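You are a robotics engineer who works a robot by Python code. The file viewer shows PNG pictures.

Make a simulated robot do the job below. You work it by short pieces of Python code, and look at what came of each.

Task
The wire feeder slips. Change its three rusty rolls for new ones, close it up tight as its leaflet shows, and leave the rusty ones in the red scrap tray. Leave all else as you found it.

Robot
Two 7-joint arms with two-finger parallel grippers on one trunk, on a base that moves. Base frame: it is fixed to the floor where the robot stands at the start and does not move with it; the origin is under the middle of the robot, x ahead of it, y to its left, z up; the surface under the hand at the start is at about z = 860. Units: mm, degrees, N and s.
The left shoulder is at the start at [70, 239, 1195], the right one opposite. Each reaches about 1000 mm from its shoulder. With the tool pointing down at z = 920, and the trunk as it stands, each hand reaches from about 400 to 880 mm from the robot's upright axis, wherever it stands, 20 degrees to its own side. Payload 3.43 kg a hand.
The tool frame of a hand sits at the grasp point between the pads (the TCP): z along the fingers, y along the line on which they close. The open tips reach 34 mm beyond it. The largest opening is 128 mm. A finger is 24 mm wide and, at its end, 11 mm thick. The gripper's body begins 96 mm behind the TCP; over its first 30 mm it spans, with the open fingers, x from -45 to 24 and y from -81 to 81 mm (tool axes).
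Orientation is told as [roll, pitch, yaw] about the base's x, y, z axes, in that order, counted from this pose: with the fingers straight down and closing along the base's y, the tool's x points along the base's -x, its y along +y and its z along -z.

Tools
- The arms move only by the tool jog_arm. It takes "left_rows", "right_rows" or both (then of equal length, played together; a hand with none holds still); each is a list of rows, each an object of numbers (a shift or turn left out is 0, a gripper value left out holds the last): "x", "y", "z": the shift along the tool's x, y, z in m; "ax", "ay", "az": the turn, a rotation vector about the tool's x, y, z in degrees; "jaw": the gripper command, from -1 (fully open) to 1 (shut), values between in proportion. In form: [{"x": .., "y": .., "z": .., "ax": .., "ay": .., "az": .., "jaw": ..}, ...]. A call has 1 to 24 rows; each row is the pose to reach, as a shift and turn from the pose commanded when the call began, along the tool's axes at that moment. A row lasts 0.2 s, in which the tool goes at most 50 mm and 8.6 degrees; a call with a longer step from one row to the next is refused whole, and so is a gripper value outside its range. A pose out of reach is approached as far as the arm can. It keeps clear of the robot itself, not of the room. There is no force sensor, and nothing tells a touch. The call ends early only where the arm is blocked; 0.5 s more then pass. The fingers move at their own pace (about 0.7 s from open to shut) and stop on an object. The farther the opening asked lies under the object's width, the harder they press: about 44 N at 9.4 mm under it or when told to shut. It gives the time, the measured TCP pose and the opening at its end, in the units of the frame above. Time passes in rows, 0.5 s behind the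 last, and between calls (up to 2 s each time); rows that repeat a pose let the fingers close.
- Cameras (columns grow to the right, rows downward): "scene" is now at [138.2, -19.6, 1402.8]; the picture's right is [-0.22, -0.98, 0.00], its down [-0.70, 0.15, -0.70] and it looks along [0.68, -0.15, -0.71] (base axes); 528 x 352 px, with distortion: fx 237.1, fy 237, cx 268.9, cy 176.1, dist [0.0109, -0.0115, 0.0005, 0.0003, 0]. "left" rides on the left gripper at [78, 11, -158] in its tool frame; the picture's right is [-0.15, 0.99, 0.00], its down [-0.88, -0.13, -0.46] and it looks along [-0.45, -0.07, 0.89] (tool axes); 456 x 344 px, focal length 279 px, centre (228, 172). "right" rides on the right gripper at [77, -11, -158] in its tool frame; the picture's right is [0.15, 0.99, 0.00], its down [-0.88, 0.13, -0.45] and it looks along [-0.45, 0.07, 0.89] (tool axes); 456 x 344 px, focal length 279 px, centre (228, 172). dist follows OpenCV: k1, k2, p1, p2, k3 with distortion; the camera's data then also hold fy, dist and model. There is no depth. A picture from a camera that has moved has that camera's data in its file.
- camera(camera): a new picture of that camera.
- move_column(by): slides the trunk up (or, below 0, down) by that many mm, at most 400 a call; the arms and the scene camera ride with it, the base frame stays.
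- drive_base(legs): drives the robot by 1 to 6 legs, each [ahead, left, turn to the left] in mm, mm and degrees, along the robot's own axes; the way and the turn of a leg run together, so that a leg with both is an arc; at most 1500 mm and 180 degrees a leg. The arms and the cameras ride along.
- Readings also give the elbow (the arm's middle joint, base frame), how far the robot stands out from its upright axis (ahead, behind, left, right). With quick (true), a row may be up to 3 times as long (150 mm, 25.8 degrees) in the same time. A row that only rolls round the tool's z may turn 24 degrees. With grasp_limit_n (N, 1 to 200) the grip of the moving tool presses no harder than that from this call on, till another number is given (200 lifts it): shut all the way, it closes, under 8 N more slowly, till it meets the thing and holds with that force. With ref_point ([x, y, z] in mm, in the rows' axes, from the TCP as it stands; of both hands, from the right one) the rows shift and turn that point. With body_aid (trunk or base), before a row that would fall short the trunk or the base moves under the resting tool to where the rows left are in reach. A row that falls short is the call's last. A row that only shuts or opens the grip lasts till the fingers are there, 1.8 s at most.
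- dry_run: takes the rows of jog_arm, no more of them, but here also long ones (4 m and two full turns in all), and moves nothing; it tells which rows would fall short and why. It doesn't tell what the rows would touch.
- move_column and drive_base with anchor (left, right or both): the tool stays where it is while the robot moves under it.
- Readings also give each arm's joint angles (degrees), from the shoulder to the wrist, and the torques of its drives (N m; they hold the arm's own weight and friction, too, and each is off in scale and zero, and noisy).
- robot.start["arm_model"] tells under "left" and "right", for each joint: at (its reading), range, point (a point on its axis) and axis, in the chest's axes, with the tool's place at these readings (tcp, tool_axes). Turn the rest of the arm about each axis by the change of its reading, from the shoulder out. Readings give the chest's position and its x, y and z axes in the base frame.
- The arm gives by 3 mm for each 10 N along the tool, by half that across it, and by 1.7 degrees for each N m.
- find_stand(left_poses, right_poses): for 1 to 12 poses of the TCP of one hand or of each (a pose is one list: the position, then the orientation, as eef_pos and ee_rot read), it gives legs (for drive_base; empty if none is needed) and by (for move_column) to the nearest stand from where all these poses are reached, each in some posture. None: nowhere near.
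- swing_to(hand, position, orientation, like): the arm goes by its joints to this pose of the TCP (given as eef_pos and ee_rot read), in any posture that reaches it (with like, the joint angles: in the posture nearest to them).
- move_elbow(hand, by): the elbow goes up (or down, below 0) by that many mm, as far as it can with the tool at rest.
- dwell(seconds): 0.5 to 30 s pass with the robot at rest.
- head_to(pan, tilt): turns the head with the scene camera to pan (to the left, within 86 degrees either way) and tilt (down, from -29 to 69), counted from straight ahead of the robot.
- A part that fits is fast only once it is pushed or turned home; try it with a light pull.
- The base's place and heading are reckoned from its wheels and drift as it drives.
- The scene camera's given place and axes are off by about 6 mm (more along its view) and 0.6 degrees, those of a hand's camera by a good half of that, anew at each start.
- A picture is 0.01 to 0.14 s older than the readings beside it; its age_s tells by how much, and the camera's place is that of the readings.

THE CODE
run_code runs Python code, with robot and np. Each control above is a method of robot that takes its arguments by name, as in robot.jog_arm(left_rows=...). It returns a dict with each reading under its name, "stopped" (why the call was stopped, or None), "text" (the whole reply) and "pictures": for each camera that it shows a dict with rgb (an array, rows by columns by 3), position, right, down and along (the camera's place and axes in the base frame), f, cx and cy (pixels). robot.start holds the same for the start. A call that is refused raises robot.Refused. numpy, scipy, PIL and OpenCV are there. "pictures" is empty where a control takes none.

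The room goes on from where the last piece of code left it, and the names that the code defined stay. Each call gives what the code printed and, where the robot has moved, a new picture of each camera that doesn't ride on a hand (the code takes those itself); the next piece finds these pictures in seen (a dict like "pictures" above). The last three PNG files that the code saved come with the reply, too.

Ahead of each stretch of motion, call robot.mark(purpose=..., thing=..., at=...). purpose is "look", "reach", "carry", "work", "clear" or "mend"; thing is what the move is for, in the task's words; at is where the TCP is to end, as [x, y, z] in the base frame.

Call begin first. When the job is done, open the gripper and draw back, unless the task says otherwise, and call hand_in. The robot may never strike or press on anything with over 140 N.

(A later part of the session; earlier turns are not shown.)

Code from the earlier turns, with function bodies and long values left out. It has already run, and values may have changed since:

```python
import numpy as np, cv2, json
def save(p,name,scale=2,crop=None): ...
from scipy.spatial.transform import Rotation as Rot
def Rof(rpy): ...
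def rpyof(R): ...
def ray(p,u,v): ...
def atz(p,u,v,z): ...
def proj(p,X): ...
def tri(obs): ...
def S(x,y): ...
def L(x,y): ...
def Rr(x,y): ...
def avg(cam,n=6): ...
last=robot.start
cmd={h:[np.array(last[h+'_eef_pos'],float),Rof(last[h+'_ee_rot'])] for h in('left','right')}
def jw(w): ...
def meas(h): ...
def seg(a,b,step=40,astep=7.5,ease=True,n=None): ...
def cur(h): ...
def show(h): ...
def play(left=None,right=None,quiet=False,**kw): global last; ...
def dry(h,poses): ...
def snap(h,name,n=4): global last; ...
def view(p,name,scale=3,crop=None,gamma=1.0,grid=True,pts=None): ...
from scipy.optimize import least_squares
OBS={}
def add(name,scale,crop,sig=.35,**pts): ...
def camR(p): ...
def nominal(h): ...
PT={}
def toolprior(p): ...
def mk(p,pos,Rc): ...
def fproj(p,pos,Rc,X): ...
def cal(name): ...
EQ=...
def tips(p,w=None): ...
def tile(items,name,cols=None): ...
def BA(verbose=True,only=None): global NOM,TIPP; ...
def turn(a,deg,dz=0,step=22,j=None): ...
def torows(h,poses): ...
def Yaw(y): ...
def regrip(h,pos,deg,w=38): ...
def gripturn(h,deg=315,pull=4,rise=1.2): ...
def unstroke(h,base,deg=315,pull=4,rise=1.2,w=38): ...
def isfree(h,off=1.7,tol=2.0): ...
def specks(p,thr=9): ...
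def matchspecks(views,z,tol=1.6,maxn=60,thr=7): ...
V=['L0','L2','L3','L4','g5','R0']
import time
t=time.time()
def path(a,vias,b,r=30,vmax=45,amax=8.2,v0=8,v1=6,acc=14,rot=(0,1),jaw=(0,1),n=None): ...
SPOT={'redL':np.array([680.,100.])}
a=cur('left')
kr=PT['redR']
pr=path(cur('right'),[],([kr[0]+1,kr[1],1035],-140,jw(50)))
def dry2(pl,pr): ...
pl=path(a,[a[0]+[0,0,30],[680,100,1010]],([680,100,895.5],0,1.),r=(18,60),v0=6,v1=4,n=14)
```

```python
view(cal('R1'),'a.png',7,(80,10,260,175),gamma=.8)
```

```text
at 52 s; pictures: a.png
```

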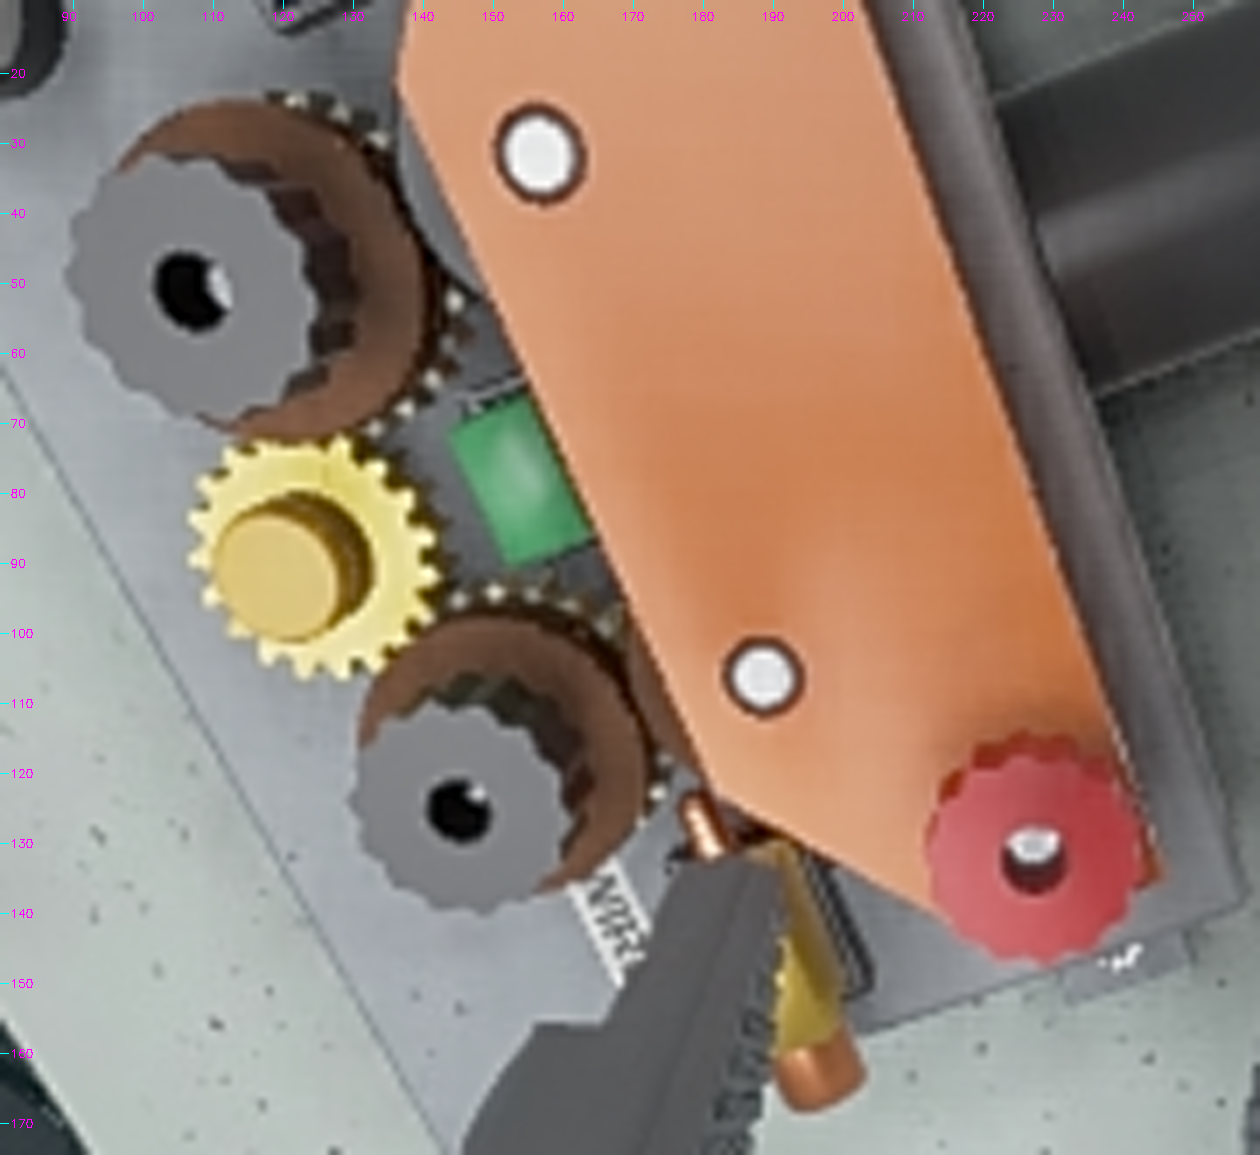

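```python
add('R1',7,(80,10),redR=(1033,859),blkL=(192,291),blkR=(460,811),axL=(540,153),axR=(763,676),yel=(276,577))
add('R1',7,(80,10),sig=.6,pFL=(396,82),pFR=(716,789),gFL=(448,434),gFR=(512,567))
add('R1',3,(0,0),sig=.5,h1=(1039,676),h2=(1020,589),hs=(980,554),newP=(1323,669))
add('L3',5,(60,0),sig=.6,gFL=(360,697),gFR=(287,770),gBR=(347,820))
add('L2',6,(50,0),sig=.6,gFL=(678,446),gFR=(561,462))
add('L0',7,(0,20),sig=.6,gFR=(447,565),gBR=(449,622))
add('R0',8,(325,95),sig=.6,gFR=(718,790),gFL=(787,835),gBR=(672,835))
EQ+=[('gFL','gFR'),('gFR','gBR')]
V=['L0','L2','L3','L4','g5','R0','R1']
print(matchspecks(V,860.5,maxn=14))
BA(only=['redL','redR','blkL','blkR','pFL','pFR','axL','axR','gFL','gFR','gBR','blu','yel','newP']);print(PT['_s0'])
def uv(X):
    O=(PT['redL']+PT['redR'])/2;U=PT['redR']-PT['redL'];U[2]=0;U/=np.linalg.norm(U);Vv=np.cross([0,0,1],U)
    return np.array([(X-O)@U,(X-O)@Vv,X[2]]).round(1)
for n in['redL','redR','blkL','blkR','pFL','pFR','pL','axL','axR','gFL','gFR','gBR','blu','yel']:print(n,uv(PT[n]))
kr=PT['redR'];b=(np.array([kr[0]+1.2,kr[1],976.5]),Yaw(-140),jw(40))
ps=path(cur('right'),[],b);dry('right',ps+turn(b,185))
```

```text
(177, {'L0': 14, 'L2': 19, 'L3': 24, 'L4': 14, 'g5': 16, 'R0': 20, 'R1': 18})
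left mount d [-0.7  -1.84 -0.95  0.01 -0.1   0.24] sd [0.42 0.33 1.29 0.07 0.08 0.08]
right mount d [2.75 0.36 2.56 0.04 0.3  0.1 ] sd [0.5  0.4  1.29 0.1  0.09 0.08]
scene mount d [ 0.91  2.28 -6.57 -0.28  0.21 -0.26] sd [2.6  3.23 2.49 0.3  0.24 0.25]
tip [-0.5  -0.45  0.81] res [ 0.2 -0.2  0.6 -0.4 -0.6  0.  -0.7  0.5  0.5  0.  -0.   0.2 -0.4 -0.7
 -0.2 -0.1  0.5  1.2]
axL [577.2 -61.  940.8] [0.3 0.3 1.3] 6
axR [ 553.8 -120.5  940.8] [0.3 0.4 1.3] 6
blkL [540.1 -46.3 954.4] [0.3 0.3 1.3] 8
blkR [ 516.7 -105.8  954.4] [0.3 0.3 1.3] 6
blu [573.1 -17.1 933.2] [0.4 0.5 2. ] 4
gBR [549.1 -93.5 936.2] [0.5 0.5 1.4] 3
gFL [544.9 -72.9 936.1] [0.4 0.4 1.4] 4
gFR [538.3 -89.5 936.2] [0.4 0.4 1.4] 5
newP [ 685.7 -479.9  874. ] [1.  1.  1.8] 2
pFL [570.1 -45.3 940. ] [0.4 0.4 1.4] 5
pFR [ 538.  -127.3  940.1] [0.4 0.5 1.4] 5
redL [612.4 -42.6 958. ] [0.3 0.4 1.4] 5
redR [ 567.1 -157.7  958. ] [0.3 0.5 1.4] 4
yel [513.3 -70.1 932.5] [0.3 0.3 1.4] 6
  L0 n 34 rms 0.51 worst pL 2.1 d [-0.21 -0.19  0.61  0.05  0.06 -0.01] tcp-cmd 
  L2 n 41 rms 0.28 worst gFL 0.9 d [-0.08 -0.38  0.25  0.01 -0.02  0.  ] tcp-cmd (array([0.2, 0.1, 1.8]), array([-0.05, -0.11, -0.1 ]))
  L3 n 40 rms 0.22 worst blu 0.7 d [-0.16  0.06 -0.38  0.01  0.03  0.01] tcp-cmd (array([0.4, 0.2, 1.6]), array([-0.06, -0.19, -0.09]))
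  L4 n 20 rms 0.16 worst bBL 0.3 d [ 0.16 -0.09  0.48 -0.02 -0.07  0.01] tcp-cmd (array([-0.2,  0.5,  0.9]), array([ 0.01, -0.16, -0.18]))
  R0 n 39 rms 0.27 worst pFL 0.8 d [-0.19  0.34 -0.04 -0.01 -0.   -0.01] tcp-cmd (array([-1. ,  0.1,  0.2]), array([-0.03,  0.11,  0.03]))
  R1 n 32 rms 0.25 worst gFL 1.0 d [ 0.02  0.34 -0.47  0.    0.01 -0.02] tcp-cmd (array([-2.5,  0.3,  1.2]), array([-0.08,  0.2 ,  0.1 ]))
  S1 n 10 rms 0.16 worst fFR 0.2 d [-0.12 -0.01 -0.01 -0.02  0.01 -0.02] tcp-cmd 
  g5 n 18 rms 0.12 worst _s7 0.3 d [ 0.57 -0.07 -0.4  -0.04  0.   -0.01] tcp-cmd (array([0.8, 0.1, 1.1]), array([-0.08,  0.27,  0.02]))
[ 411.50220944 -106.40997642  860.52752271]
redL [-61.8   0.  958. ]
redR [ 61.8  -0.  958. ]
blkL [-31.9 -65.9 954.4]
blkR [ 32.1 -65.9 954.4]
pFL [-43.8 -38.3 940. ]
pFR [ 44.2 -38.1 940.1]
pL [-76.1 -12.5 940. ]
axL [-31.8 -26.  940.8]
axR [ 32.1 -26.  940.8]
gFL [ -8.9 -51.7 936.1]
gFR [  9.  -51.8 936.2]
gBR [  8.7 -40.2 936.2]
blu [-71.2 -46.  933.2]
yel [  0.  -82.1 932.5]
right hand would fall short: row 3, 4, 5, 6, 7, 8, 9, 10, 11, 12, 13, 14, 15 (row 3: joint 1, 2 at its end (1 is at the shoulder); short by 9.0 mm and 0.0 degrees; another posture of the arm reaches the last pose; with body_aid the robot looks for a place from which the rows are in reach)
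at 52 s; pictures: scene
```

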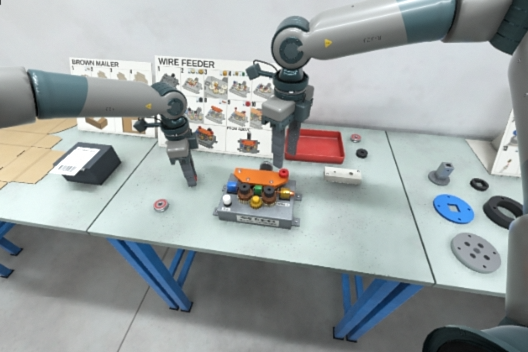

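```python
AM=robot.start['arm_model']
def FK(h,q,full=False):
    m=AM[h];R=np.eye(3);t=np.zeros(3);pts=[]
    for i in range(7):
        pts.append(R@np.array(m['point'][i])+t)
        Ri=cv2.Rodrigues(np.array(m['axis'][i])/np.linalg.norm(m['axis'][i])*np.radians(q[i]-m['at'][i]))[0];p=np.array(m['point'][i])
        t=t+R@(p-Ri@p);R=R@Ri
    C=np.array(last['chest axes']).T;c=np.array(last['chest position'])
    P=C@(R@np.array(m['tcp'])+t)+c;Rt=C@R@np.array(m['tool_axes']).T
    return (P,Rt,[C@x+c for x in pts]) if full else (P,Rt)
def IK(h,P,R,q0,w=.02):
    lo,hi=np.array(AM[h]['range']).T
    def f(q):
        p,r=FK(h,q);return np.r_[p-P,Rot.from_matrix(r@R.T).as_rotvec(degrees=True)*5,w*(q-q0)]
    s=least_squares(f,np.clip(q0,lo+1,hi-1),bounds=(lo,hi));return s.x,np.abs(s.fun[:6]).max()
qn=np.array(last['right_joint angles']);print(FK('right',qn)[0],last['chest position'])
for P in([567,-158,977],[517,-106,955],[686,-480,897],[770,-495,897],[500,-260,897]):
    q,e=IK('right',np.array(P),Yaw(-140),np.array([100,20,-95,90,-80,85,29.]));print(P,q.round(),round(e,2))
for S_,E_ in(([567,-158,1036],[567,-158,1050]),([450,-400,1130],[450,-400,1130]),([430,-480,1130],[500,-330,1120]),([420,-520,1130],[450,-450,1130])):
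    qa,_=IK('right',np.array(S_),Yaw(-140),qn);qb,_=IK('right',np.array(E_),Yaw(-140),np.array([100,30,-95,100,-80,85,29.]))
    print(S_,E_,qa.round(),qb.round())
    for t in np.linspace(0,1,7):
        p,r=FK('right',qa+(qb-qa)*t);print('   ',p.round(),r[:,2].round(2))
```

```text
[ 560.11531548 -157.43873849 1038.47225963] [4.3, -1.3, 1195.5]
[567, -158, 977] [ 99.  36. -99. 109. -85.  84.  32.] 0.0
[517, -106, 955] [ 97.  31. -99. 116. -87.  82.  44.] 0.0
[686, -480, 897] [  91.   52. -102.   71.  -86.   80.  -21.] 0.0
[770, -495, 897] [ 87.  36. -99.  36. -83.  82. -40.] 0.02
[500, -260, 897] [  92.   52. -104.  122.  -95.   79.   30.] 0.0
[567, -158, 1036] [567, -158, 1050] [-64. 147.  66. 108. -72.  76.  28.] [104.  36. -95. 107. -78.  90.  31.]
    [ 567. -158. 1036.] [ 0.  0. -1.]
    [ 563. -411. 1122.] [ 0.12 -0.14 -0.98]
    [ 482. -554. 1104.] [ 0.14 -0.02 -0.99]
    [ 461. -539. 1012.] [ 0.14  0.26 -0.96]
    [ 512. -404.  964.] [ 0.04  0.46 -0.89]
    [ 553. -246.  992.] [-0.08  0.38 -0.92]
    [ 567. -158. 1050.] [-0.  0. -1.]
[450, -400, 1130] [450, -400, 1130] [-49. 110.  69. 120. -69.  99.   9.] [113.  71. -88. 120. -71. 106.  12.]
    [ 450. -400. 1130.] [-0. -0. -1.]
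    [ 416. -467. 1139.] [ 0.02 -0.01 -1.  ]
    [ 390. -497. 1121.] [ 0.03  0.07 -1.  ]
    [ 390. -489. 1095.] [ 0.03  0.17 -0.99]
    [ 410. -455. 1083.] [ 0.01  0.22 -0.98]
    [ 434. -417. 1096.] [-0.01  0.16 -0.99]
    [ 450. -400. 1130.] [-0. -0. -1.]
[430, -480, 1130] [500, -330, 1120] [-49. 101.  72. 116. -73. 107.  -1.] [111.  60. -91. 116. -73. 101.  18.]
    [ 430. -480. 1130.] [-0. -0. -1.]
    [ 403. -514. 1113.] [ 0.01  0.07 -1.  ]
    [ 399. -508. 1080.] [ 0.02  0.19 -0.98]
    [ 423. -464. 1055.] [ 0.01  0.3  -0.95]
    [ 458. -402. 1055.] [-0.03  0.32 -0.95]
    [ 485. -348. 1079.] [-0.04  0.21 -0.98]
    [ 500. -330. 1120.] [-0. -0. -1.]
[420, -520, 1130] [450, -450, 1130] [-50.  97.  74. 114. -76. 110.  -8.] [112.  75. -88. 116. -74. 109.   4.]
    [ 420. -520. 1130.] [-0. -0. -1.]
    [ 399. -539. 1123.] [ 0.    0.03 -1.  ]
    [ 392. -538. 1105.] [ 0.01  0.09 -1.  ]
    [ 402. -518. 1090.] [ 0.    0.15 -0.99]
    [ 422. -488. 1087.] [-0.    0.16 -0.99]
    [ 441. -461. 1102.] [-0.01  0.11 -0.99]
    [ 450. -450. 1130.] [-0. -0. -1.]
at 52 s; pictures: none, as the robot has not moved
```

```python
S_=np.array([460,-370,1130.]);E_=np.array([567,-158,1050.])
qa,_=IK('right',S_,Yaw(-140),qn);qb,_=IK('right',E_,Yaw(-140),np.array([100,30,-95,100,-80,85,29.]))
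print(qa.round(),qb.round())
for t in np.linspace(0,1,9):
    p,r=FK('right',qa+(qb-qa)*t);d=E_-S_;s=np.clip((p-S_)@d/(d@d),0,1);print('   ',p.round(),r[:,2].round(2),np.linalg.norm(p-S_-s*d).round())
a=cur('left');lo=a[0]+[0,0,-.8]
pl=[(lo,a[1],1.),(lo,a[1],jw(44)),(lo,a[1],jw(44))]
pl+=path((lo,a[1],jw(44)),[lo+[0,0,60]],([640,105,1020],-19.5,jw(62)),r=30,rot=(.3,1),jaw=(.4,1))
pr=path(cur('right'),[],(S_,0,jw(50)),n=len(pl))
robot.mark(purpose='clear',thing='left red knob',at=[640,105,1020])
if dry2(pl,pr):
    play(left=pl,right=pr)
    snap('left','L6');c=cal('L6');view(c,'l.png',3,gamma=.8)
```

```text
[-50. 114.  69. 120. -68.  96.  13.] [104.  36. -95. 107. -78.  90.  31.]
    [ 460. -370. 1130.] [-0. -0. -1.] 0.0
    [ 439. -449. 1123.] [ 0.03  0.05 -1.  ] 82.0
    [ 422. -487. 1088.] [ 0.06  0.18 -0.98] 130.0
    [ 428. -477. 1040.] [ 0.07  0.34 -0.94] 144.0
    [ 458. -422. 1002.] [ 0.03  0.46 -0.88] 138.0
    [ 497. -337.  990.] [-0.04  0.52 -0.86] 120.0
    [ 527. -249. 1000.] [-0.1   0.46 -0.88] 79.0
    [ 547. -182. 1021.] [-0.1   0.28 -0.96] 38.0
    [ 567. -158. 1050.] [-0.  0. -1.] 0.0
every row is in reach
left t 55.2 pos [639.1, 105.5, 1022.5] rot [-0.1, 0.2, -111.3] w 62.1 cmd [ 640.  105. 1020.] [   0.     0.  -111.5] q [111.5, 23.2, -113.5, 91.7, -70.5, 75.7, 130.6] tq [24.94, -0.06, 8.62, -3.12, 0.09, -0.06, 0.02] stop None
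right t 55.2 pos [457.8, -370.0, 1131.3] rot [0.0, 0.0, -140.0] w 49.8 cmd [ 460. -370. 1130.] [ 1.0e-01  0.0e+00 -1.4e+02] q [-38.7, 116.3, 55.6, 121.4, -66.0, 90.5, 11.2] tq [15.0, 13.53, 7.03, -4.12, -0.06, -0.14, 0.01] stop None
at 55 s; pictures: scene, l.png
```

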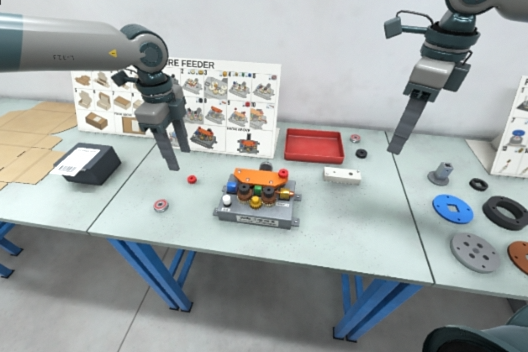

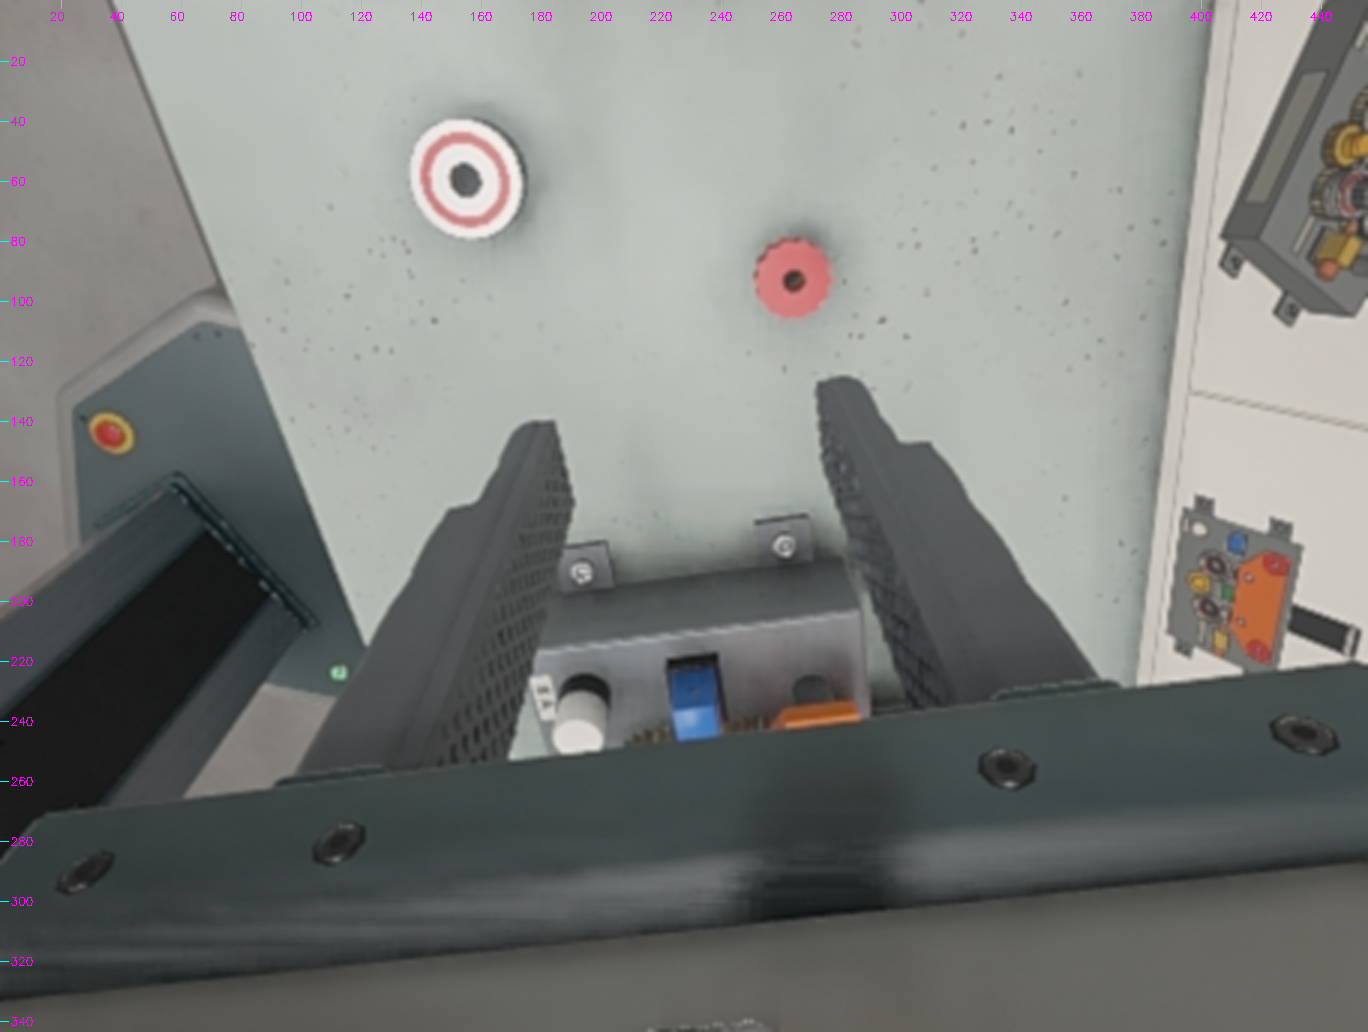

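```python
qn=np.array(last['right_joint angles']);E_=np.array([565,-175,1085.])
qb,_=IK('right',E_,Yaw(-140),np.array([108,36,-90,107,-72,90,29.]));print(qb.round())
for t in np.linspace(0,1,9):
    p,r=FK('right',qn+(qb-qn)*t);print('   ',p.round(),r[:,2].round(2))
robot.mark(purpose='reach',thing='right red knob',at=[567,-158,977])
last=robot.swing_to(hand='right',position=E_.tolist(),orientation=[0,0,-140],like=qb.tolist())
cmd['right']=[E_.copy(),Yaw(-140)];show('right');show('left');print(last['text'])
```

```text
[107.  38. -94. 107. -75.  92.  29.]
    [ 454. -369. 1134.] [ 0.01 -0.   -1.  ]
    [ 435. -443. 1128.] [ 0.05  0.07 -1.  ]
    [ 422. -477. 1096.] [ 0.07  0.21 -0.98]
    [ 431. -466. 1054.] [ 0.08  0.36 -0.93]
    [ 460. -415. 1024.] [ 0.04  0.47 -0.88]
    [ 497. -340. 1016.] [-0.03  0.51 -0.86]
    [ 526. -261. 1028.] [-0.09  0.44 -0.89]
    [ 546. -201. 1052.] [-0.09  0.27 -0.96]
    [ 565. -175. 1085.] [-0.  0. -1.]
right t 63.6 pos [565.1, -174.7, 1084.9] rot [-0.1, -0.1, -139.9] w 49.8 cmd [ 565. -175. 1085.] [   0.    0. -140.] q [106.1, 38.1, -91.8, 107.5, -75.6, 93.9, 29.6] tq [24.35, 0.06, 8.08, -2.38, -0.13, -0.01, -0.05] stop None
left t 63.6 pos [639.4, 105.8, 1022.6] rot [-0.1, 0.2, -111.3] w 62.1 cmd [ 640.  105. 1020.] [   0.     0.  -111.5] q [111.6, 23.3, -113.0, 91.8, -70.5, 76.1, 130.8] tq [24.63, 0.0, 8.43, -3.24, 0.06, 0.01, -0.01] stop None
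time: 63.6
left_eef_pos: [639.4, 105.8, 1022.6]
left_ee_rot: [-0.1, 0.2, -111.3]
left_grip_width: 62.1
left_joint angles: [111.6, 23.3, -113.0, 91.8, -70.5, 76.1, 130.8]
left_joint torques: [24.63, 0.0, 8.43, -3.24, 0.06, 0.01, -0.01]
left_elbow: [450.3, 382.2, 1332.3]
right_eef_pos: [565.1, -174.7, 1084.9]
right_ee_rot: [-0.1, -0.1, -139.9]
right_grip_width: 49.8
right_joint angles: [106.1, 38.1, -91.8, 107.5, -75.6, 93.9, 29.6]
right_joint torques: [24.35, 0.06, 8.08, -2.38, -0.13, -0.01, -0.05]
right_elbow: [413.6, -480.7, 1294.3]
trunk travel left (down, up): [-675.0, 265.0]
robot x, y, heading: [1.2, 2.2, 0.3]
stands out: [709.0, 299.0, 463.0, 547.0]
chest position: [5.7, -0.6, 1194.2]
chest axes: [[1.0, 0.0, -0.0046], [0.0, 1.0, 0.0004], [0.0046, -0.0004, 1.0]]
head pan, tilt: [-12.5, 45.3]
at 64 s; pictures: scene
```

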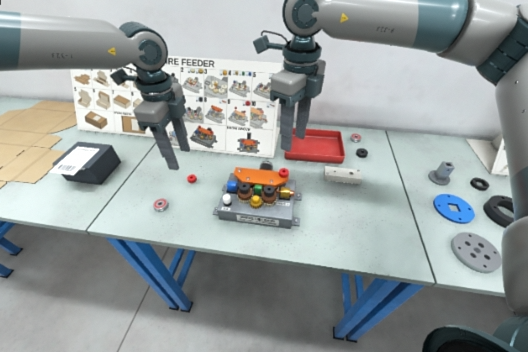

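```python
kr=PT['redR'];b=(np.array([kr[0],kr[1],977.5]),0,jw(40))
ps=path(cur('right'),[[kr[0],kr[1],1030]],b,r=40,v1=5)
play(right=ps)
snap('right','R2');c=cal('R2');view(c,'r.png',5,(60,0,340,210),gamma=.8,pts=proj(c,[PT[n] for n in PT if n[0]!='_']))
print(c['tcp'],c['R'].T@(PT['redR']-c['tcp']))
```

```text
right t 65.5 pos [567.5, -157.1, 977.3] rot [0.2, -0.2, -139.9] w 40.3 cmd [ 567.1 -157.7  977.5] [   0.    0. -140.] q [96.7, 36.5, -95.6, 109.9, -85.8, 86.9, 33.0] tq [25.76, 1.19, 8.13, -0.64, -0.12, -0.15, 0.03] stop None
[ 566.95464245 -156.99905478  977.48119722] [-0.2961629   0.5289318  19.50648909]
at 65 s; pictures: scene, r.png
```

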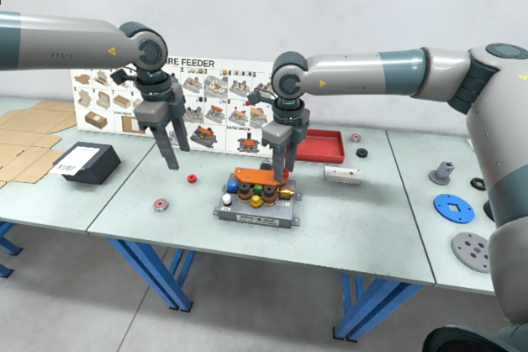

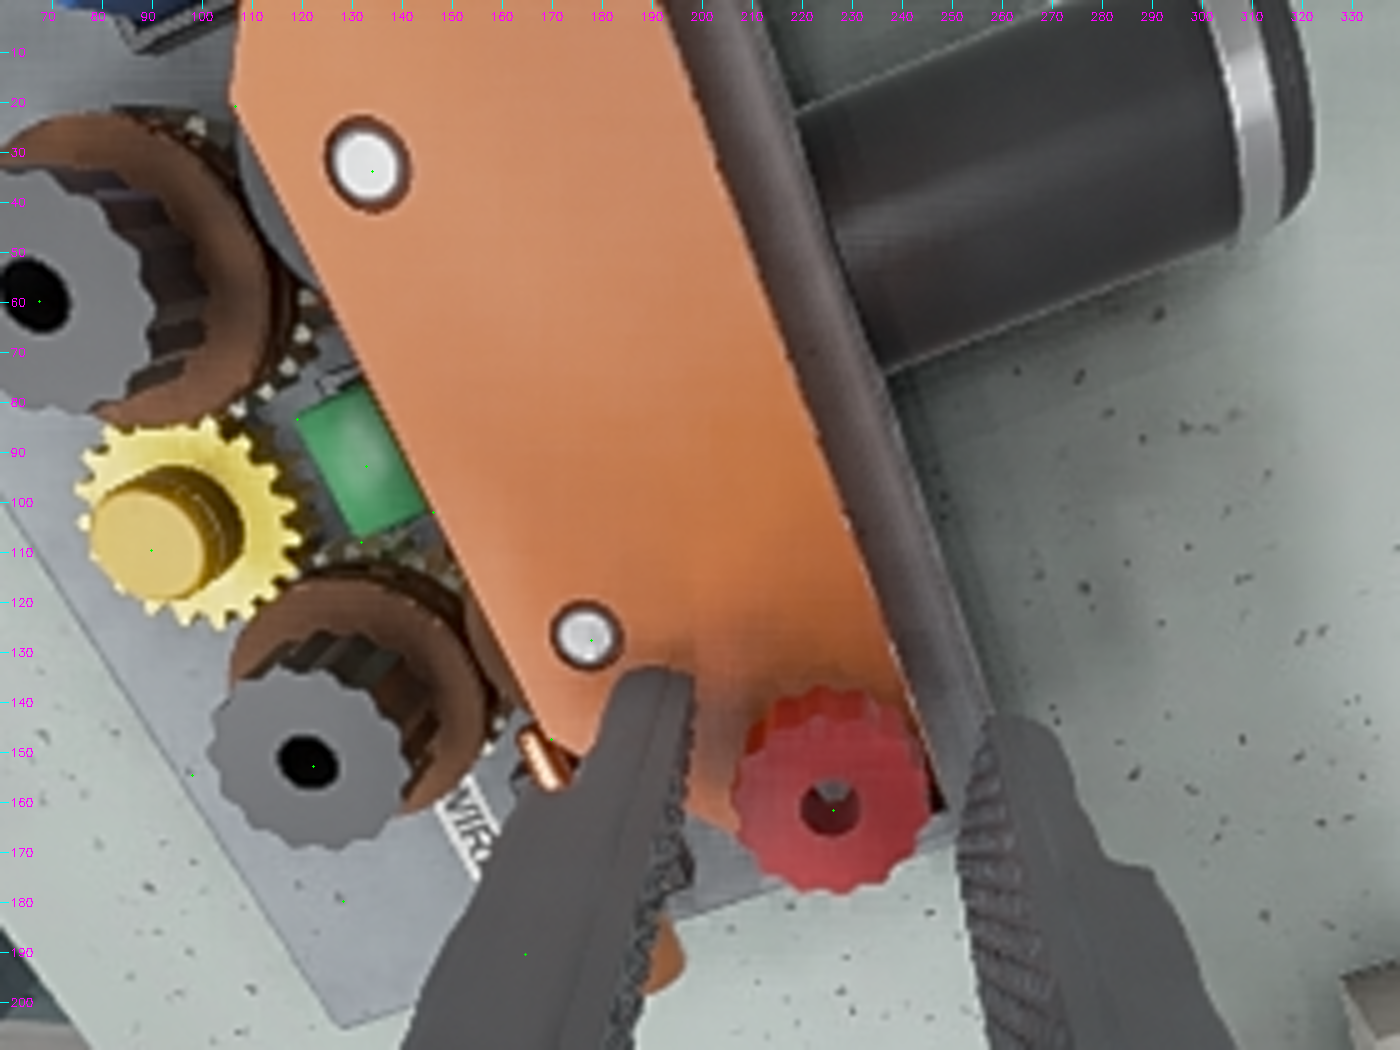

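```python
add('R2',5,(60,0),redR=(830,808),blkL=(34,296),blkR=(308,762),axL=(367,164),axR=(587,635),yel=(147,544))
add('R2',5,(60,0),sig=.6,pFL=(230,99),gFL=(297,415),gFR=(358,537))
robot.mark(purpose='work',thing='right red knob',at=[567,-158,982])
baseR=cmd['right'][0].copy()
gripturn('right',196,pull=0,rise=.7);total=196
snap('right','R3',3)
for i in range(3):
    play(right=regrip('right',baseR+[0,0,total/360*1.25],-329),quiet=True)
    if i==0:snap('right','R4',3)
    gripturn('right',329,pull=0,rise=1.15);total+=329
    if last['stopped']:break
print(total)
view(cal('R3'),'a.png',3,gamma=.8,pts=proj(cal('R3'),[PT[n] for n in PT if n[0]!='_']));view(cal('R4'),'b.png',3,gamma=.8,pts=proj(cal('R4'),[PT[n] for n in PT if n[0]!='_']))
```

```text
right t 68.6 pos [567.2, -158.3, 978.9] rot [0.2, -0.1, 56.2] w 24.2 cmd [ 567.1 -157.7  978.2] [ 0.  0. 56.] q [93.2, 36.9, -91.0, 109.8, -87.4, 89.8, -163.3] tq [25.22, -0.21, 8.55, -0.74, -0.06, -0.65, -0.06] stop None
dz 1.6 dtq [-0.5 -1.4  0.4 -0.1  0.1 -0.5 -0.1]
right t 76.9 pos [566.7, -158.6, 978.2] rot [-0.2, -0.1, 55.8] w 25.7 cmd [ 567.1 -157.7  979.3] [ 0.  0. 56.] q [93.2, 36.9, -91.0, 110.1, -87.7, 89.8, -162.7] tq [24.86, 0.98, 7.91, -0.76, 0.04, 0.03, -0.03] stop None
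dz 0.9 dtq [-0.6  0.8  0.1  0.3  0.2  0.  -0. ]
right t 85.0 pos [567.9, -158.2, 980.4] rot [-0.1, -0.2, 56.2] w 25.5 cmd [ 567.1 -157.7  980.5] [ 0.  0. 56.] q [94.0, 36.8, -91.5, 110.0, -87.1, 89.6, -163.1] tq [25.13, 0.72, 8.26, -0.98, -0.12, -0.05, -0.06] stop None
dz 2.2 dtq [ 0.1  0.   0.  -0.  -0.1  0.  -0.1]
right t 93.0 pos [567.3, -157.8, 981.0] rot [-0.1, -0.3, 55.9] w 24.6 cmd [ 567.1 -157.7  981.6] [ 0.  0. 56.] q [93.3, 36.9, -90.8, 110.1, -87.5, 90.0, -162.7] tq [24.3, 0.81, 7.96, 0.49, 0.38, 0.11, -0.05] stop None
dz 0.5 dtq [-1.4  0.6  0.1  1.5  0.6  0.2 -0.1]
1183
at 93 s; pictures: scene, a.png, b.png
```

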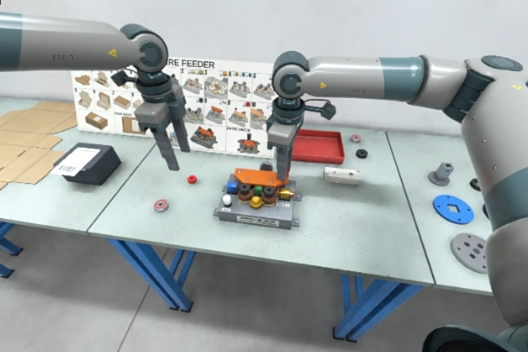

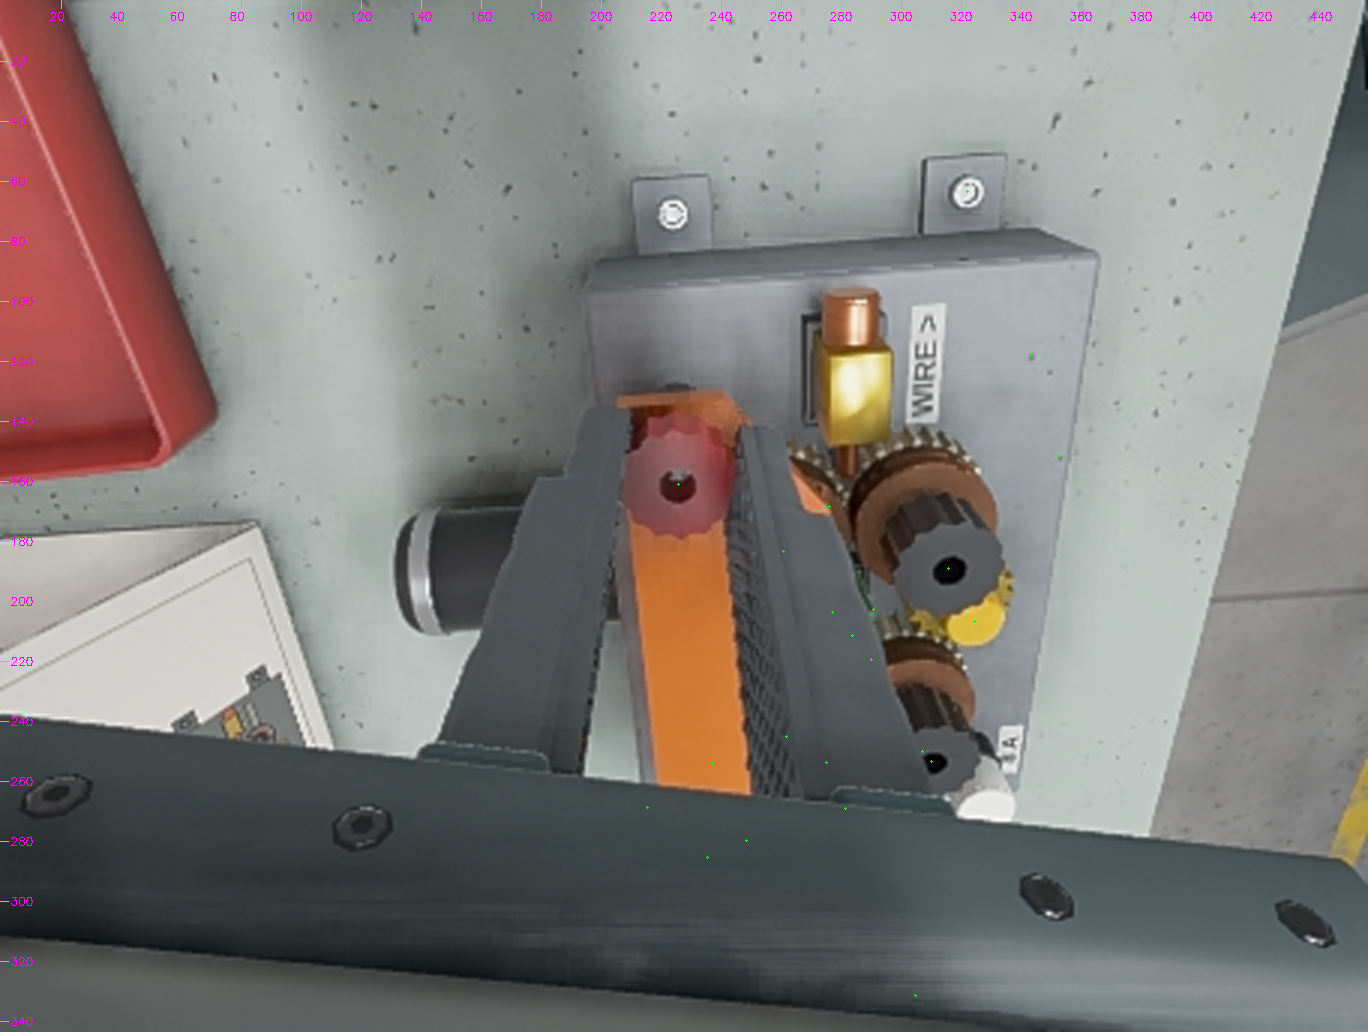

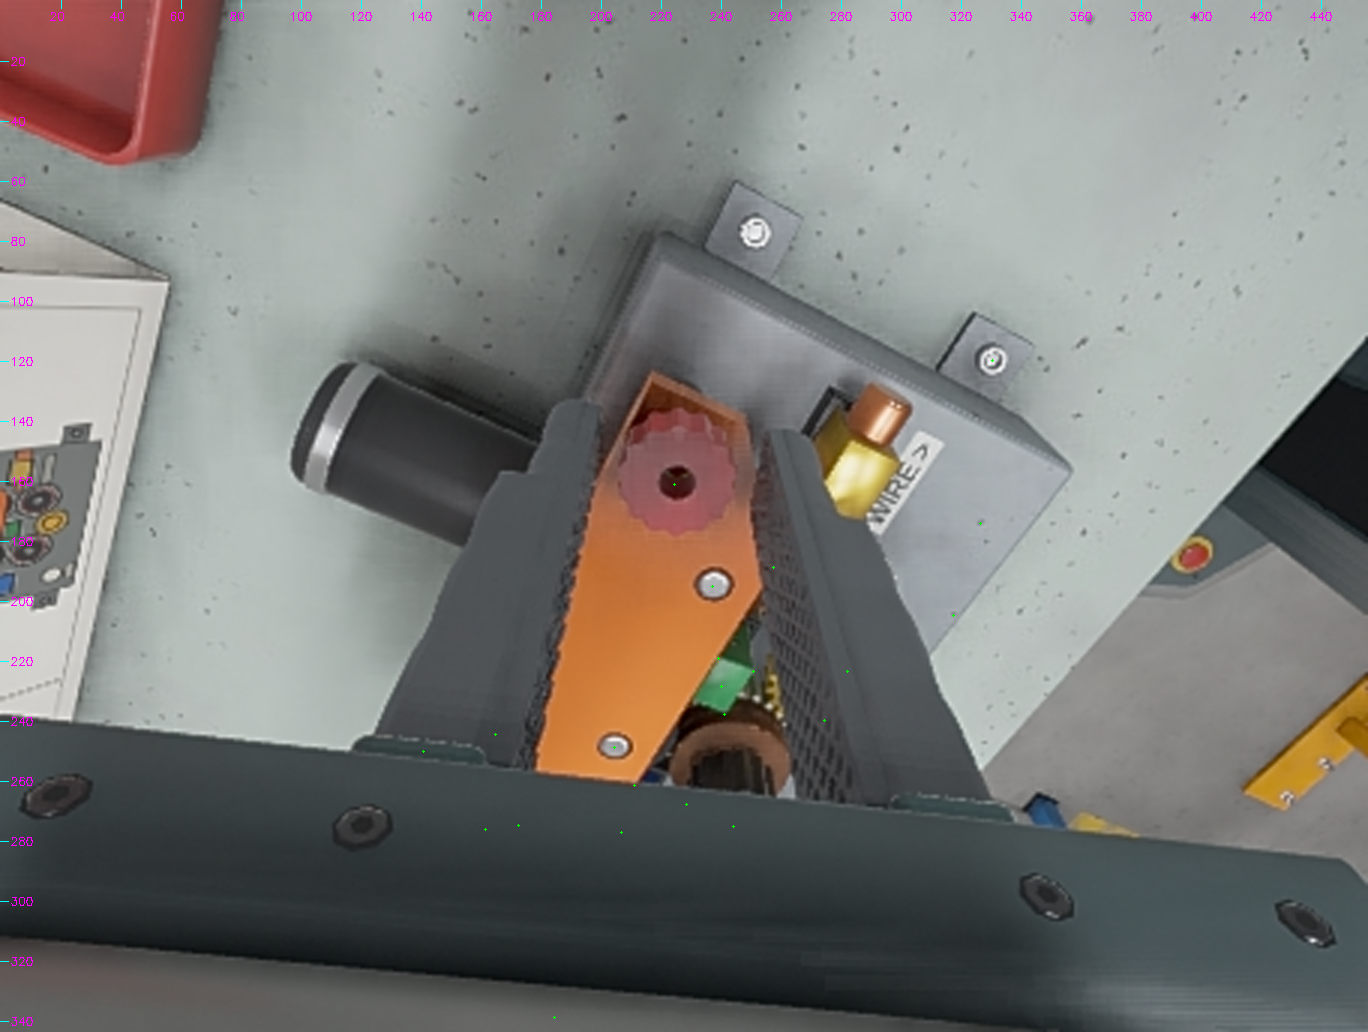

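```python
add('R3',3,(0,0),sig=.45,fFR=(968,191),fBR=(673,214),blkR=(949,570),blkL=(933,763),sp1=(1031,357))
add('R4',3,(0,0),sig=.45,fFR=(992,359),fBR=(755,231),axR=(713,584),axL=(614,745),sp1=(981,523))
EQ+=[('fFR','fBR')]
play(right=regrip('right',baseR+[0,0,total/360*1.25],-329),quiet=True)
gripturn('right',329,pull=4,rise=1.15);total+=329
print(total,isfree('right',0))
snap('right','g7');view(cal('g7'),'a.png',6,(160,90,310,220),gamma=.8)
```

```text
right t 101.0 pos [567.9, -158.3, 985.9] rot [0.3, -0.2, 56.0] w 25.9 cmd [ 567.1 -157.7  986.8] [ 0.  0. 56.] q [93.5, 36.9, -90.4, 109.7, -86.8, 90.4, -163.1] tq [25.21, 0.66, 8.24, -0.85, 0.01, -0.01, -0.06] stop None
dz 5.4 dtq [ 0.2  0.6  0.2  0.6  0.  -0.  -0. ]
z 986.0 lag 0.7
1512 True
at 101 s; pictures: scene, a.png
```

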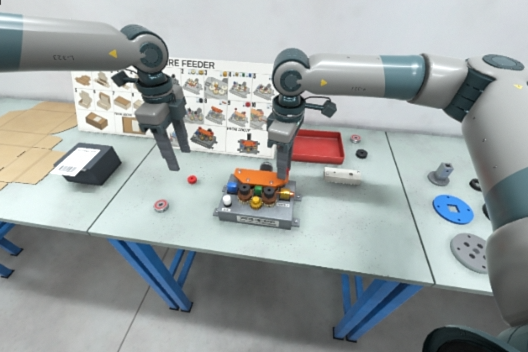

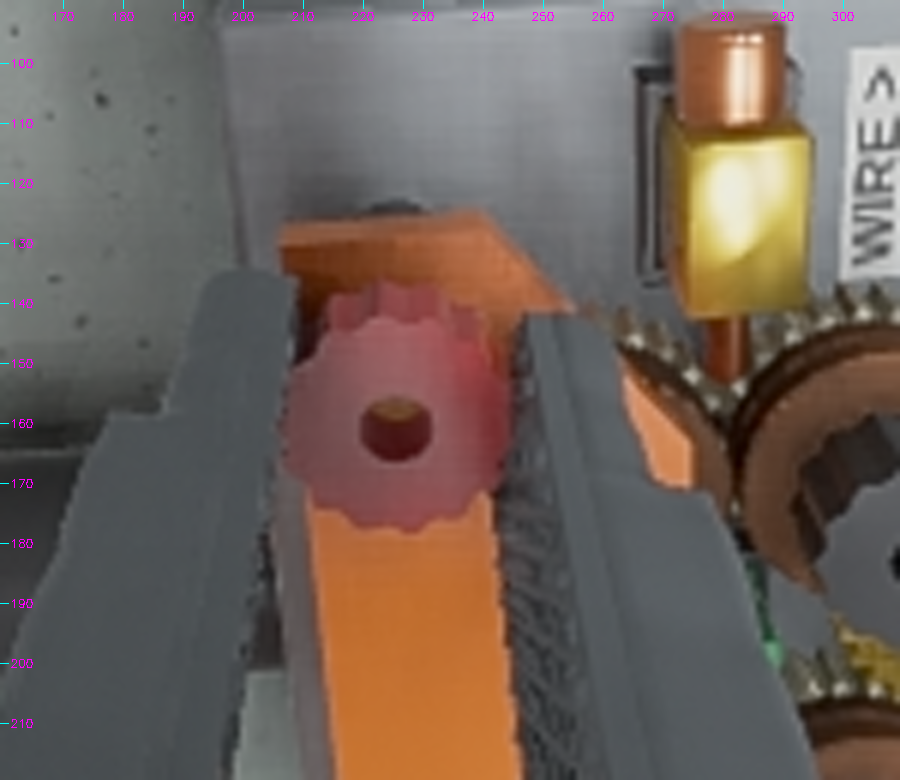

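```python
add('L6',3,(0,0),sig=.45,newL=(465,180),fFL=(582,573),fBL=(785,546))
V=['L0','L2','L3','L4','g5','L6','R0','R1','R2','R3','R4']
print(matchspecks(V,860.5,maxn=9))
t=time.time();BA(only=['redL','redR','blkL','blkR','pFL','axL','axR','gFL','newL','newP']);print(PT['_s0'],time.time()-t)
def XY(u,v,z):
    O=(PT['redL']+PT['redR'])/2;U=PT['redR']-PT['redL'];U[2]=0;U/=np.linalg.norm(U);Vv=np.cross([0,0,1],U)
    X=O+u*U+v*Vv;X[2]=z;return X
def circ(c,r,z=None,n=48):
    t=np.linspace(0,2*np.pi,n,endpoint=False);return np.stack([c[0]+r*np.cos(t),c[1]+r*np.sin(t),np.full(n,c[2] if z is None else z)],1)
def ov(name,pts): return proj(cal(name),np.vstack(pts))
pl=[np.array([XY(s*76,v,z) for s in(-1,1) for v in np.linspace(-12.5,12.5,6) for z in(940,936)])]
tile([(cal('R3'),8,(195,115,345,215),.7,ov('R3',pl+[circ(PT['blkR'],20,932),circ(PT['blkR'],14)])),(cal('L4'),8,(115,110,265,210),.7,ov('L4',pl+[circ(PT['blkL'],20,932),circ(PT['blkL'],14)]))],'a.png',1)
```

```text
(256, {'L0': 9, 'L2': 18, 'L3': 20, 'L4': 11, 'g5': 13, 'L6': 9, 'R0': 16, 'R1': 13, 'R2': 12, 'R3': 17, 'R4': 18})
left mount d [-0.7  -1.98 -1.    0.02 -0.06  0.27] sd [0.37 0.3  1.27 0.07 0.07 0.07]
right mount d [2.69 0.33 2.8  0.05 0.32 0.04] sd [0.36 0.28 1.26 0.07 0.06 0.07]
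scene mount d [ 1.62  2.9  -7.22 -0.23  0.14 -0.15] sd [2.6  3.22 2.45 0.3  0.24 0.21]
tip [-0.56 -0.46  0.77] res [ 0.3 -0.   0.7 -0.2 -0.8  0.1 -1.   0.5  0.3  0.1 -0.1 -0.2 -0.6 -1.
 -0.  -0.1  0.6  1.3]
axL [577.1 -60.9 940.7] [0.2 0.2 1.3] 8
axR [ 553.7 -120.4  940.7] [0.2 0.2 1.3] 8
blkL [539.9 -46.2 954.4] [0.2 0.2 1.3] 10
blkR [ 516.6 -105.7  954.4] [0.2 0.2 1.3] 8
gFL [544.8 -73.  935.9] [0.3 0.3 1.3] 5
newL [598.4 187.9 873.6] [0.5 0.6 1.9] 3
newP [ 685.7 -479.7  873.9] [0.9 1.  1.7] 2
pFL [570.  -45.2 939.9] [0.3 0.3 1.3] 6
redL [612.3 -42.5 957.9] [0.3 0.3 1.3] 5
redR [ 567.  -157.6  957.9] [0.3 0.3 1.3] 5
  L0 n 29 rms 0.56 worst pL 2.1 d [-0.3  -0.18  0.74  0.05  0.05 -0.01] tcp-cmd 
  L2 n 40 rms 0.31 worst gFL 1.0 d [-0.19 -0.33  0.29  0.01 -0.03 -0.  ] tcp-cmd (array([0.1, 0.2, 1.8]), array([-0.06, -0.12, -0.1 ]))
  L3 n 36 rms 0.25 worst gFL 0.7 d [-0.25  0.21 -0.34  0.01  0.03  0.  ] tcp-cmd (array([0.3, 0.4, 1.6]), array([-0.06, -0.19, -0.08]))
  L4 n 17 rms 0.17 worst _s19 0.3 d [ 0.08  0.06  0.56 -0.01 -0.05  0.  ] tcp-cmd (array([-0.3,  0.7,  0.9]), array([-0.01, -0.15, -0.18]))
  L6 n 12 rms 0.19 worst fFL 0.5 d [ 0.42 -0.34 -0.35 -0.05  0.    0.02] tcp-cmd (array([-0.6,  0.4,  2.4]), array([-0.04,  0.25,  0.18]))
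  R0 n 35 rms 0.28 worst pFL 0.9 d [-0.13  0.33  0.08 -0.03  0.   -0.  ] tcp-cmd (array([-1. ,  0.1,  0.3]), array([-0.02,  0.1 ,  0.03]))
  R1 n 27 rms 0.23 worst gFL 0.9 d [ 0.01  0.45 -0.28  0.01  0.02  0.02] tcp-cmd (array([-2.5,  0.4,  1.4]), array([-0.1 ,  0.19,  0.07]))
  R2 n 21 rms 0.17 worst gFL 0.5 d [-0.08 -0.57 -0.11  0.01 -0.02 -0.04] tcp-cmd (array([-0.1,  0.2, -0.2]), array([ 0.18, -0.2 ,  0.07]))
  R3 n 22 rms 0.15 worst blkL 0.3 d [-0.1  -0.04 -0.6  -0.   -0.    0.01] tcp-cmd (array([-0.3, -0.5,  0. ]), array([ 0.18, -0.08,  0.2 ]))
  R4 n 23 rms 0.15 worst sp1 0.4 d [ 0.18  0.29  0.42  0.01 -0.01 -0.04] tcp-cmd (array([-0.7,  0.2, -0.3]), array([-0.14, -0.19, -0.11]))
  S1 n 10 rms 0.23 worst newL 0.5 d [-0.15 -0.03 -0.02 -0.01  0.01 -0.01] tcp-cmd 
  g5 n 15 rms 0.12 worst _s19 0.3 d [ 0.49  0.09 -0.29 -0.03  0.01 -0.01] tcp-cmd (array([0.7, 0.3, 1.2]), array([-0.09,  0.28,  0.02]))
[ 411.3767362  -106.26743473  860.34837733] 10.325427293777466
at 101 s; pictures: a.png
```

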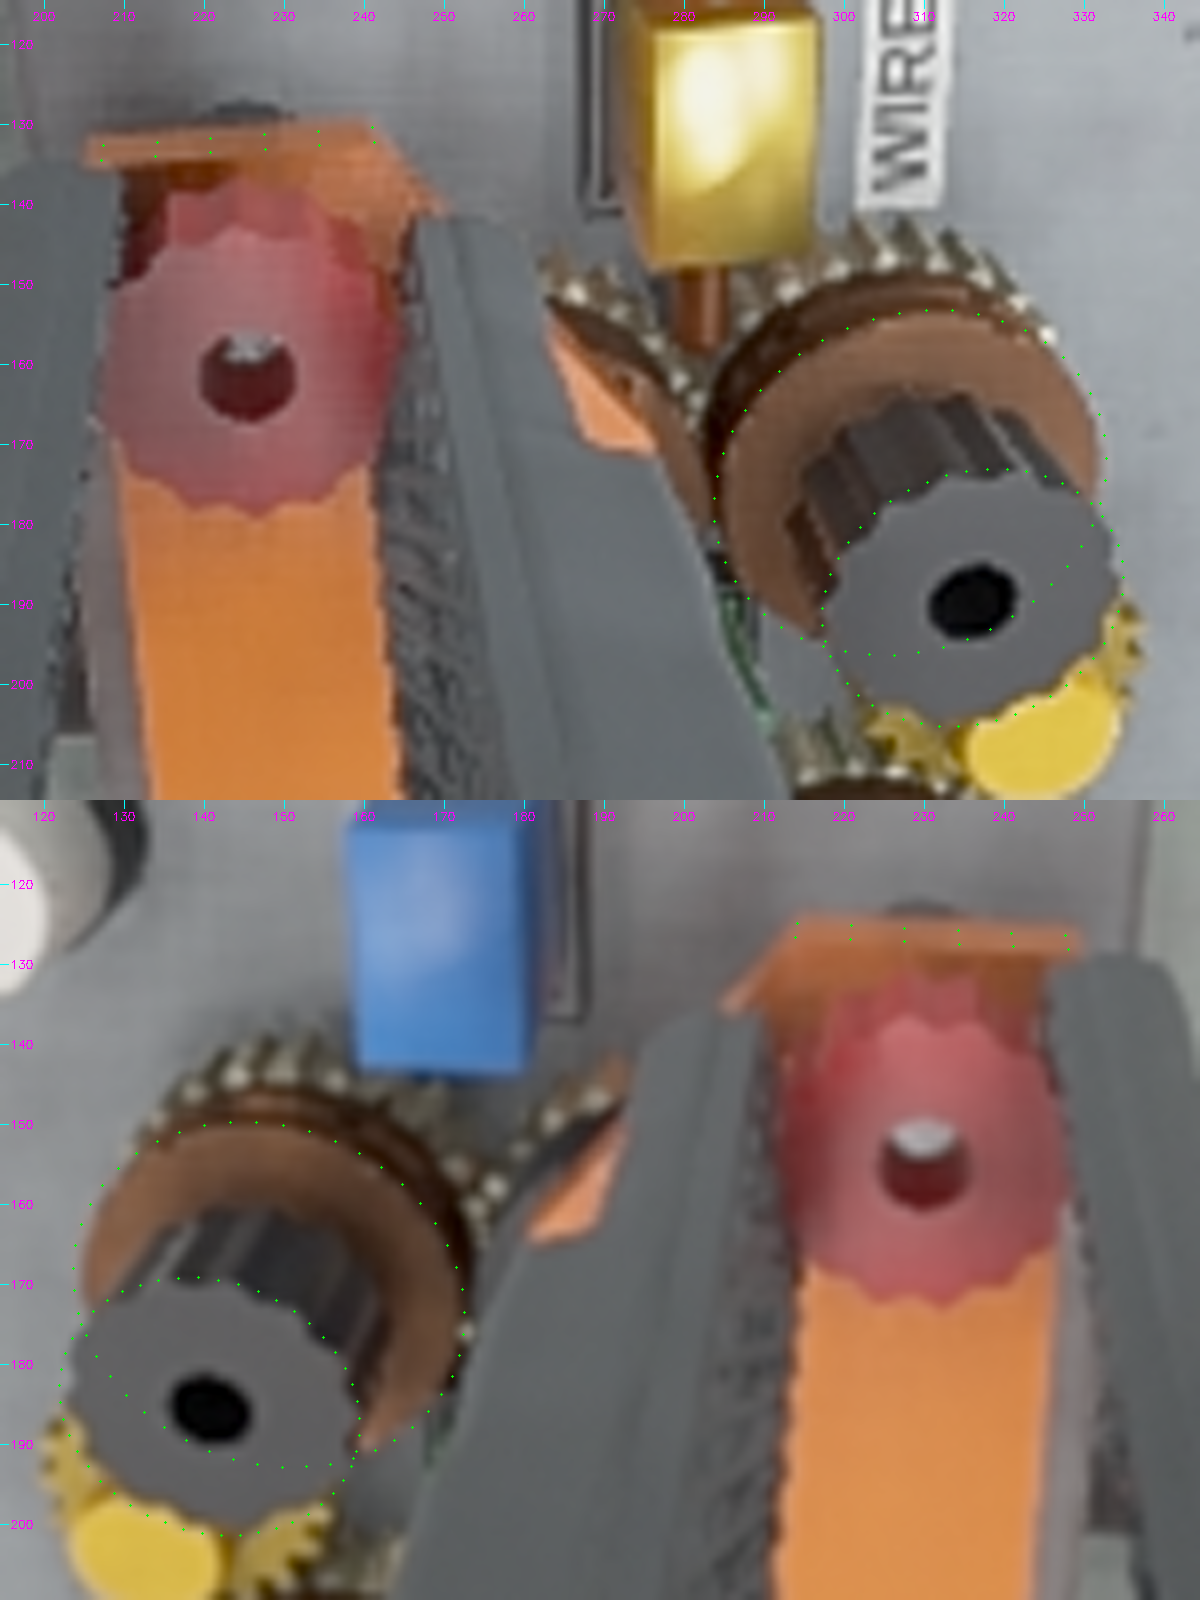

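```python
SPOT['redR']=XY(178,-10,0)[:2];SPOT['blkR']=XY(248,-10,0)[:2];print(SPOT)
FY=np.degrees(np.arctan2(*(XY(0,1,0)-XY(0,0,0))[[1,0]]));print('feeder yaw',FY)
a=cur('right');s=SPOT['redR']
pr=path(a,[a[0]+[0,0,28],[s[0],s[1],1012]],([s[0],s[1],897.3],0,1.),r=(16,55),v0=6,v1=4,n=13)
G=XY(0,-12.85,0)
al=cur('left');offL=np.array([.2,.3,1.7])
pl=[al]*3+path(al,[],(np.array([G[0],G[1],1000])-offL,Yaw(FY-90),jw(66)),n=10)
robot.mark(purpose='carry',thing='right red knob',at=[float(s[0]),float(s[1]),897])
if dry2(pl,pr):
    play(left=pl,right=pr)
    snap('right','g8');print(cal('g8')['tcp']);view(cal('g8'),'r.png',5,(160,80,300,220),gamma=.8)
    snap('left','L7');c=cal('L7');view(c,'l.png',5,(90,20,370,240),gamma=.8,pts=proj(c,[PT[n] for n in PT if n[0]!='_']))
```

```text
{'redL': array([680., 100.]), 'redR': array([ 515.09181371, -262.00515472]), 'blkR': array([ 489.43622061, -327.13418467])}
feeder yaw -21.50044621793065
every row is in reach
left t 104.3 pos [576.9, -95.0, 999.3] rot [-0.1, -0.1, -111.3] w 66.1 cmd [577.5 -95.6 998.3] [   0.     0.  -111.5] q [109.0, 1.5, -109.9, 86.7, -68.9, 72.7, 147.4] tq [23.67, 4.39, 8.45, -2.38, 0.02, -0.06, 0.03] stop None
right t 104.3 pos [515.5, -261.4, 896.8] rot [-0.1, 0.2, 55.8] w 25.9 cmd [ 515.1 -262.   897.3] [ 0.  0. 56.] q [84.7, 52.4, -93.6, 120.1, -97.0, 85.0, -167.7] tq [21.36, 2.19, 7.5, 0.5, 0.01, -0.08, -0.03] stop None
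[ 515.56591036 -261.03591973  897.12582388]
at 104 s; pictures: scene, r.png, l.png
```

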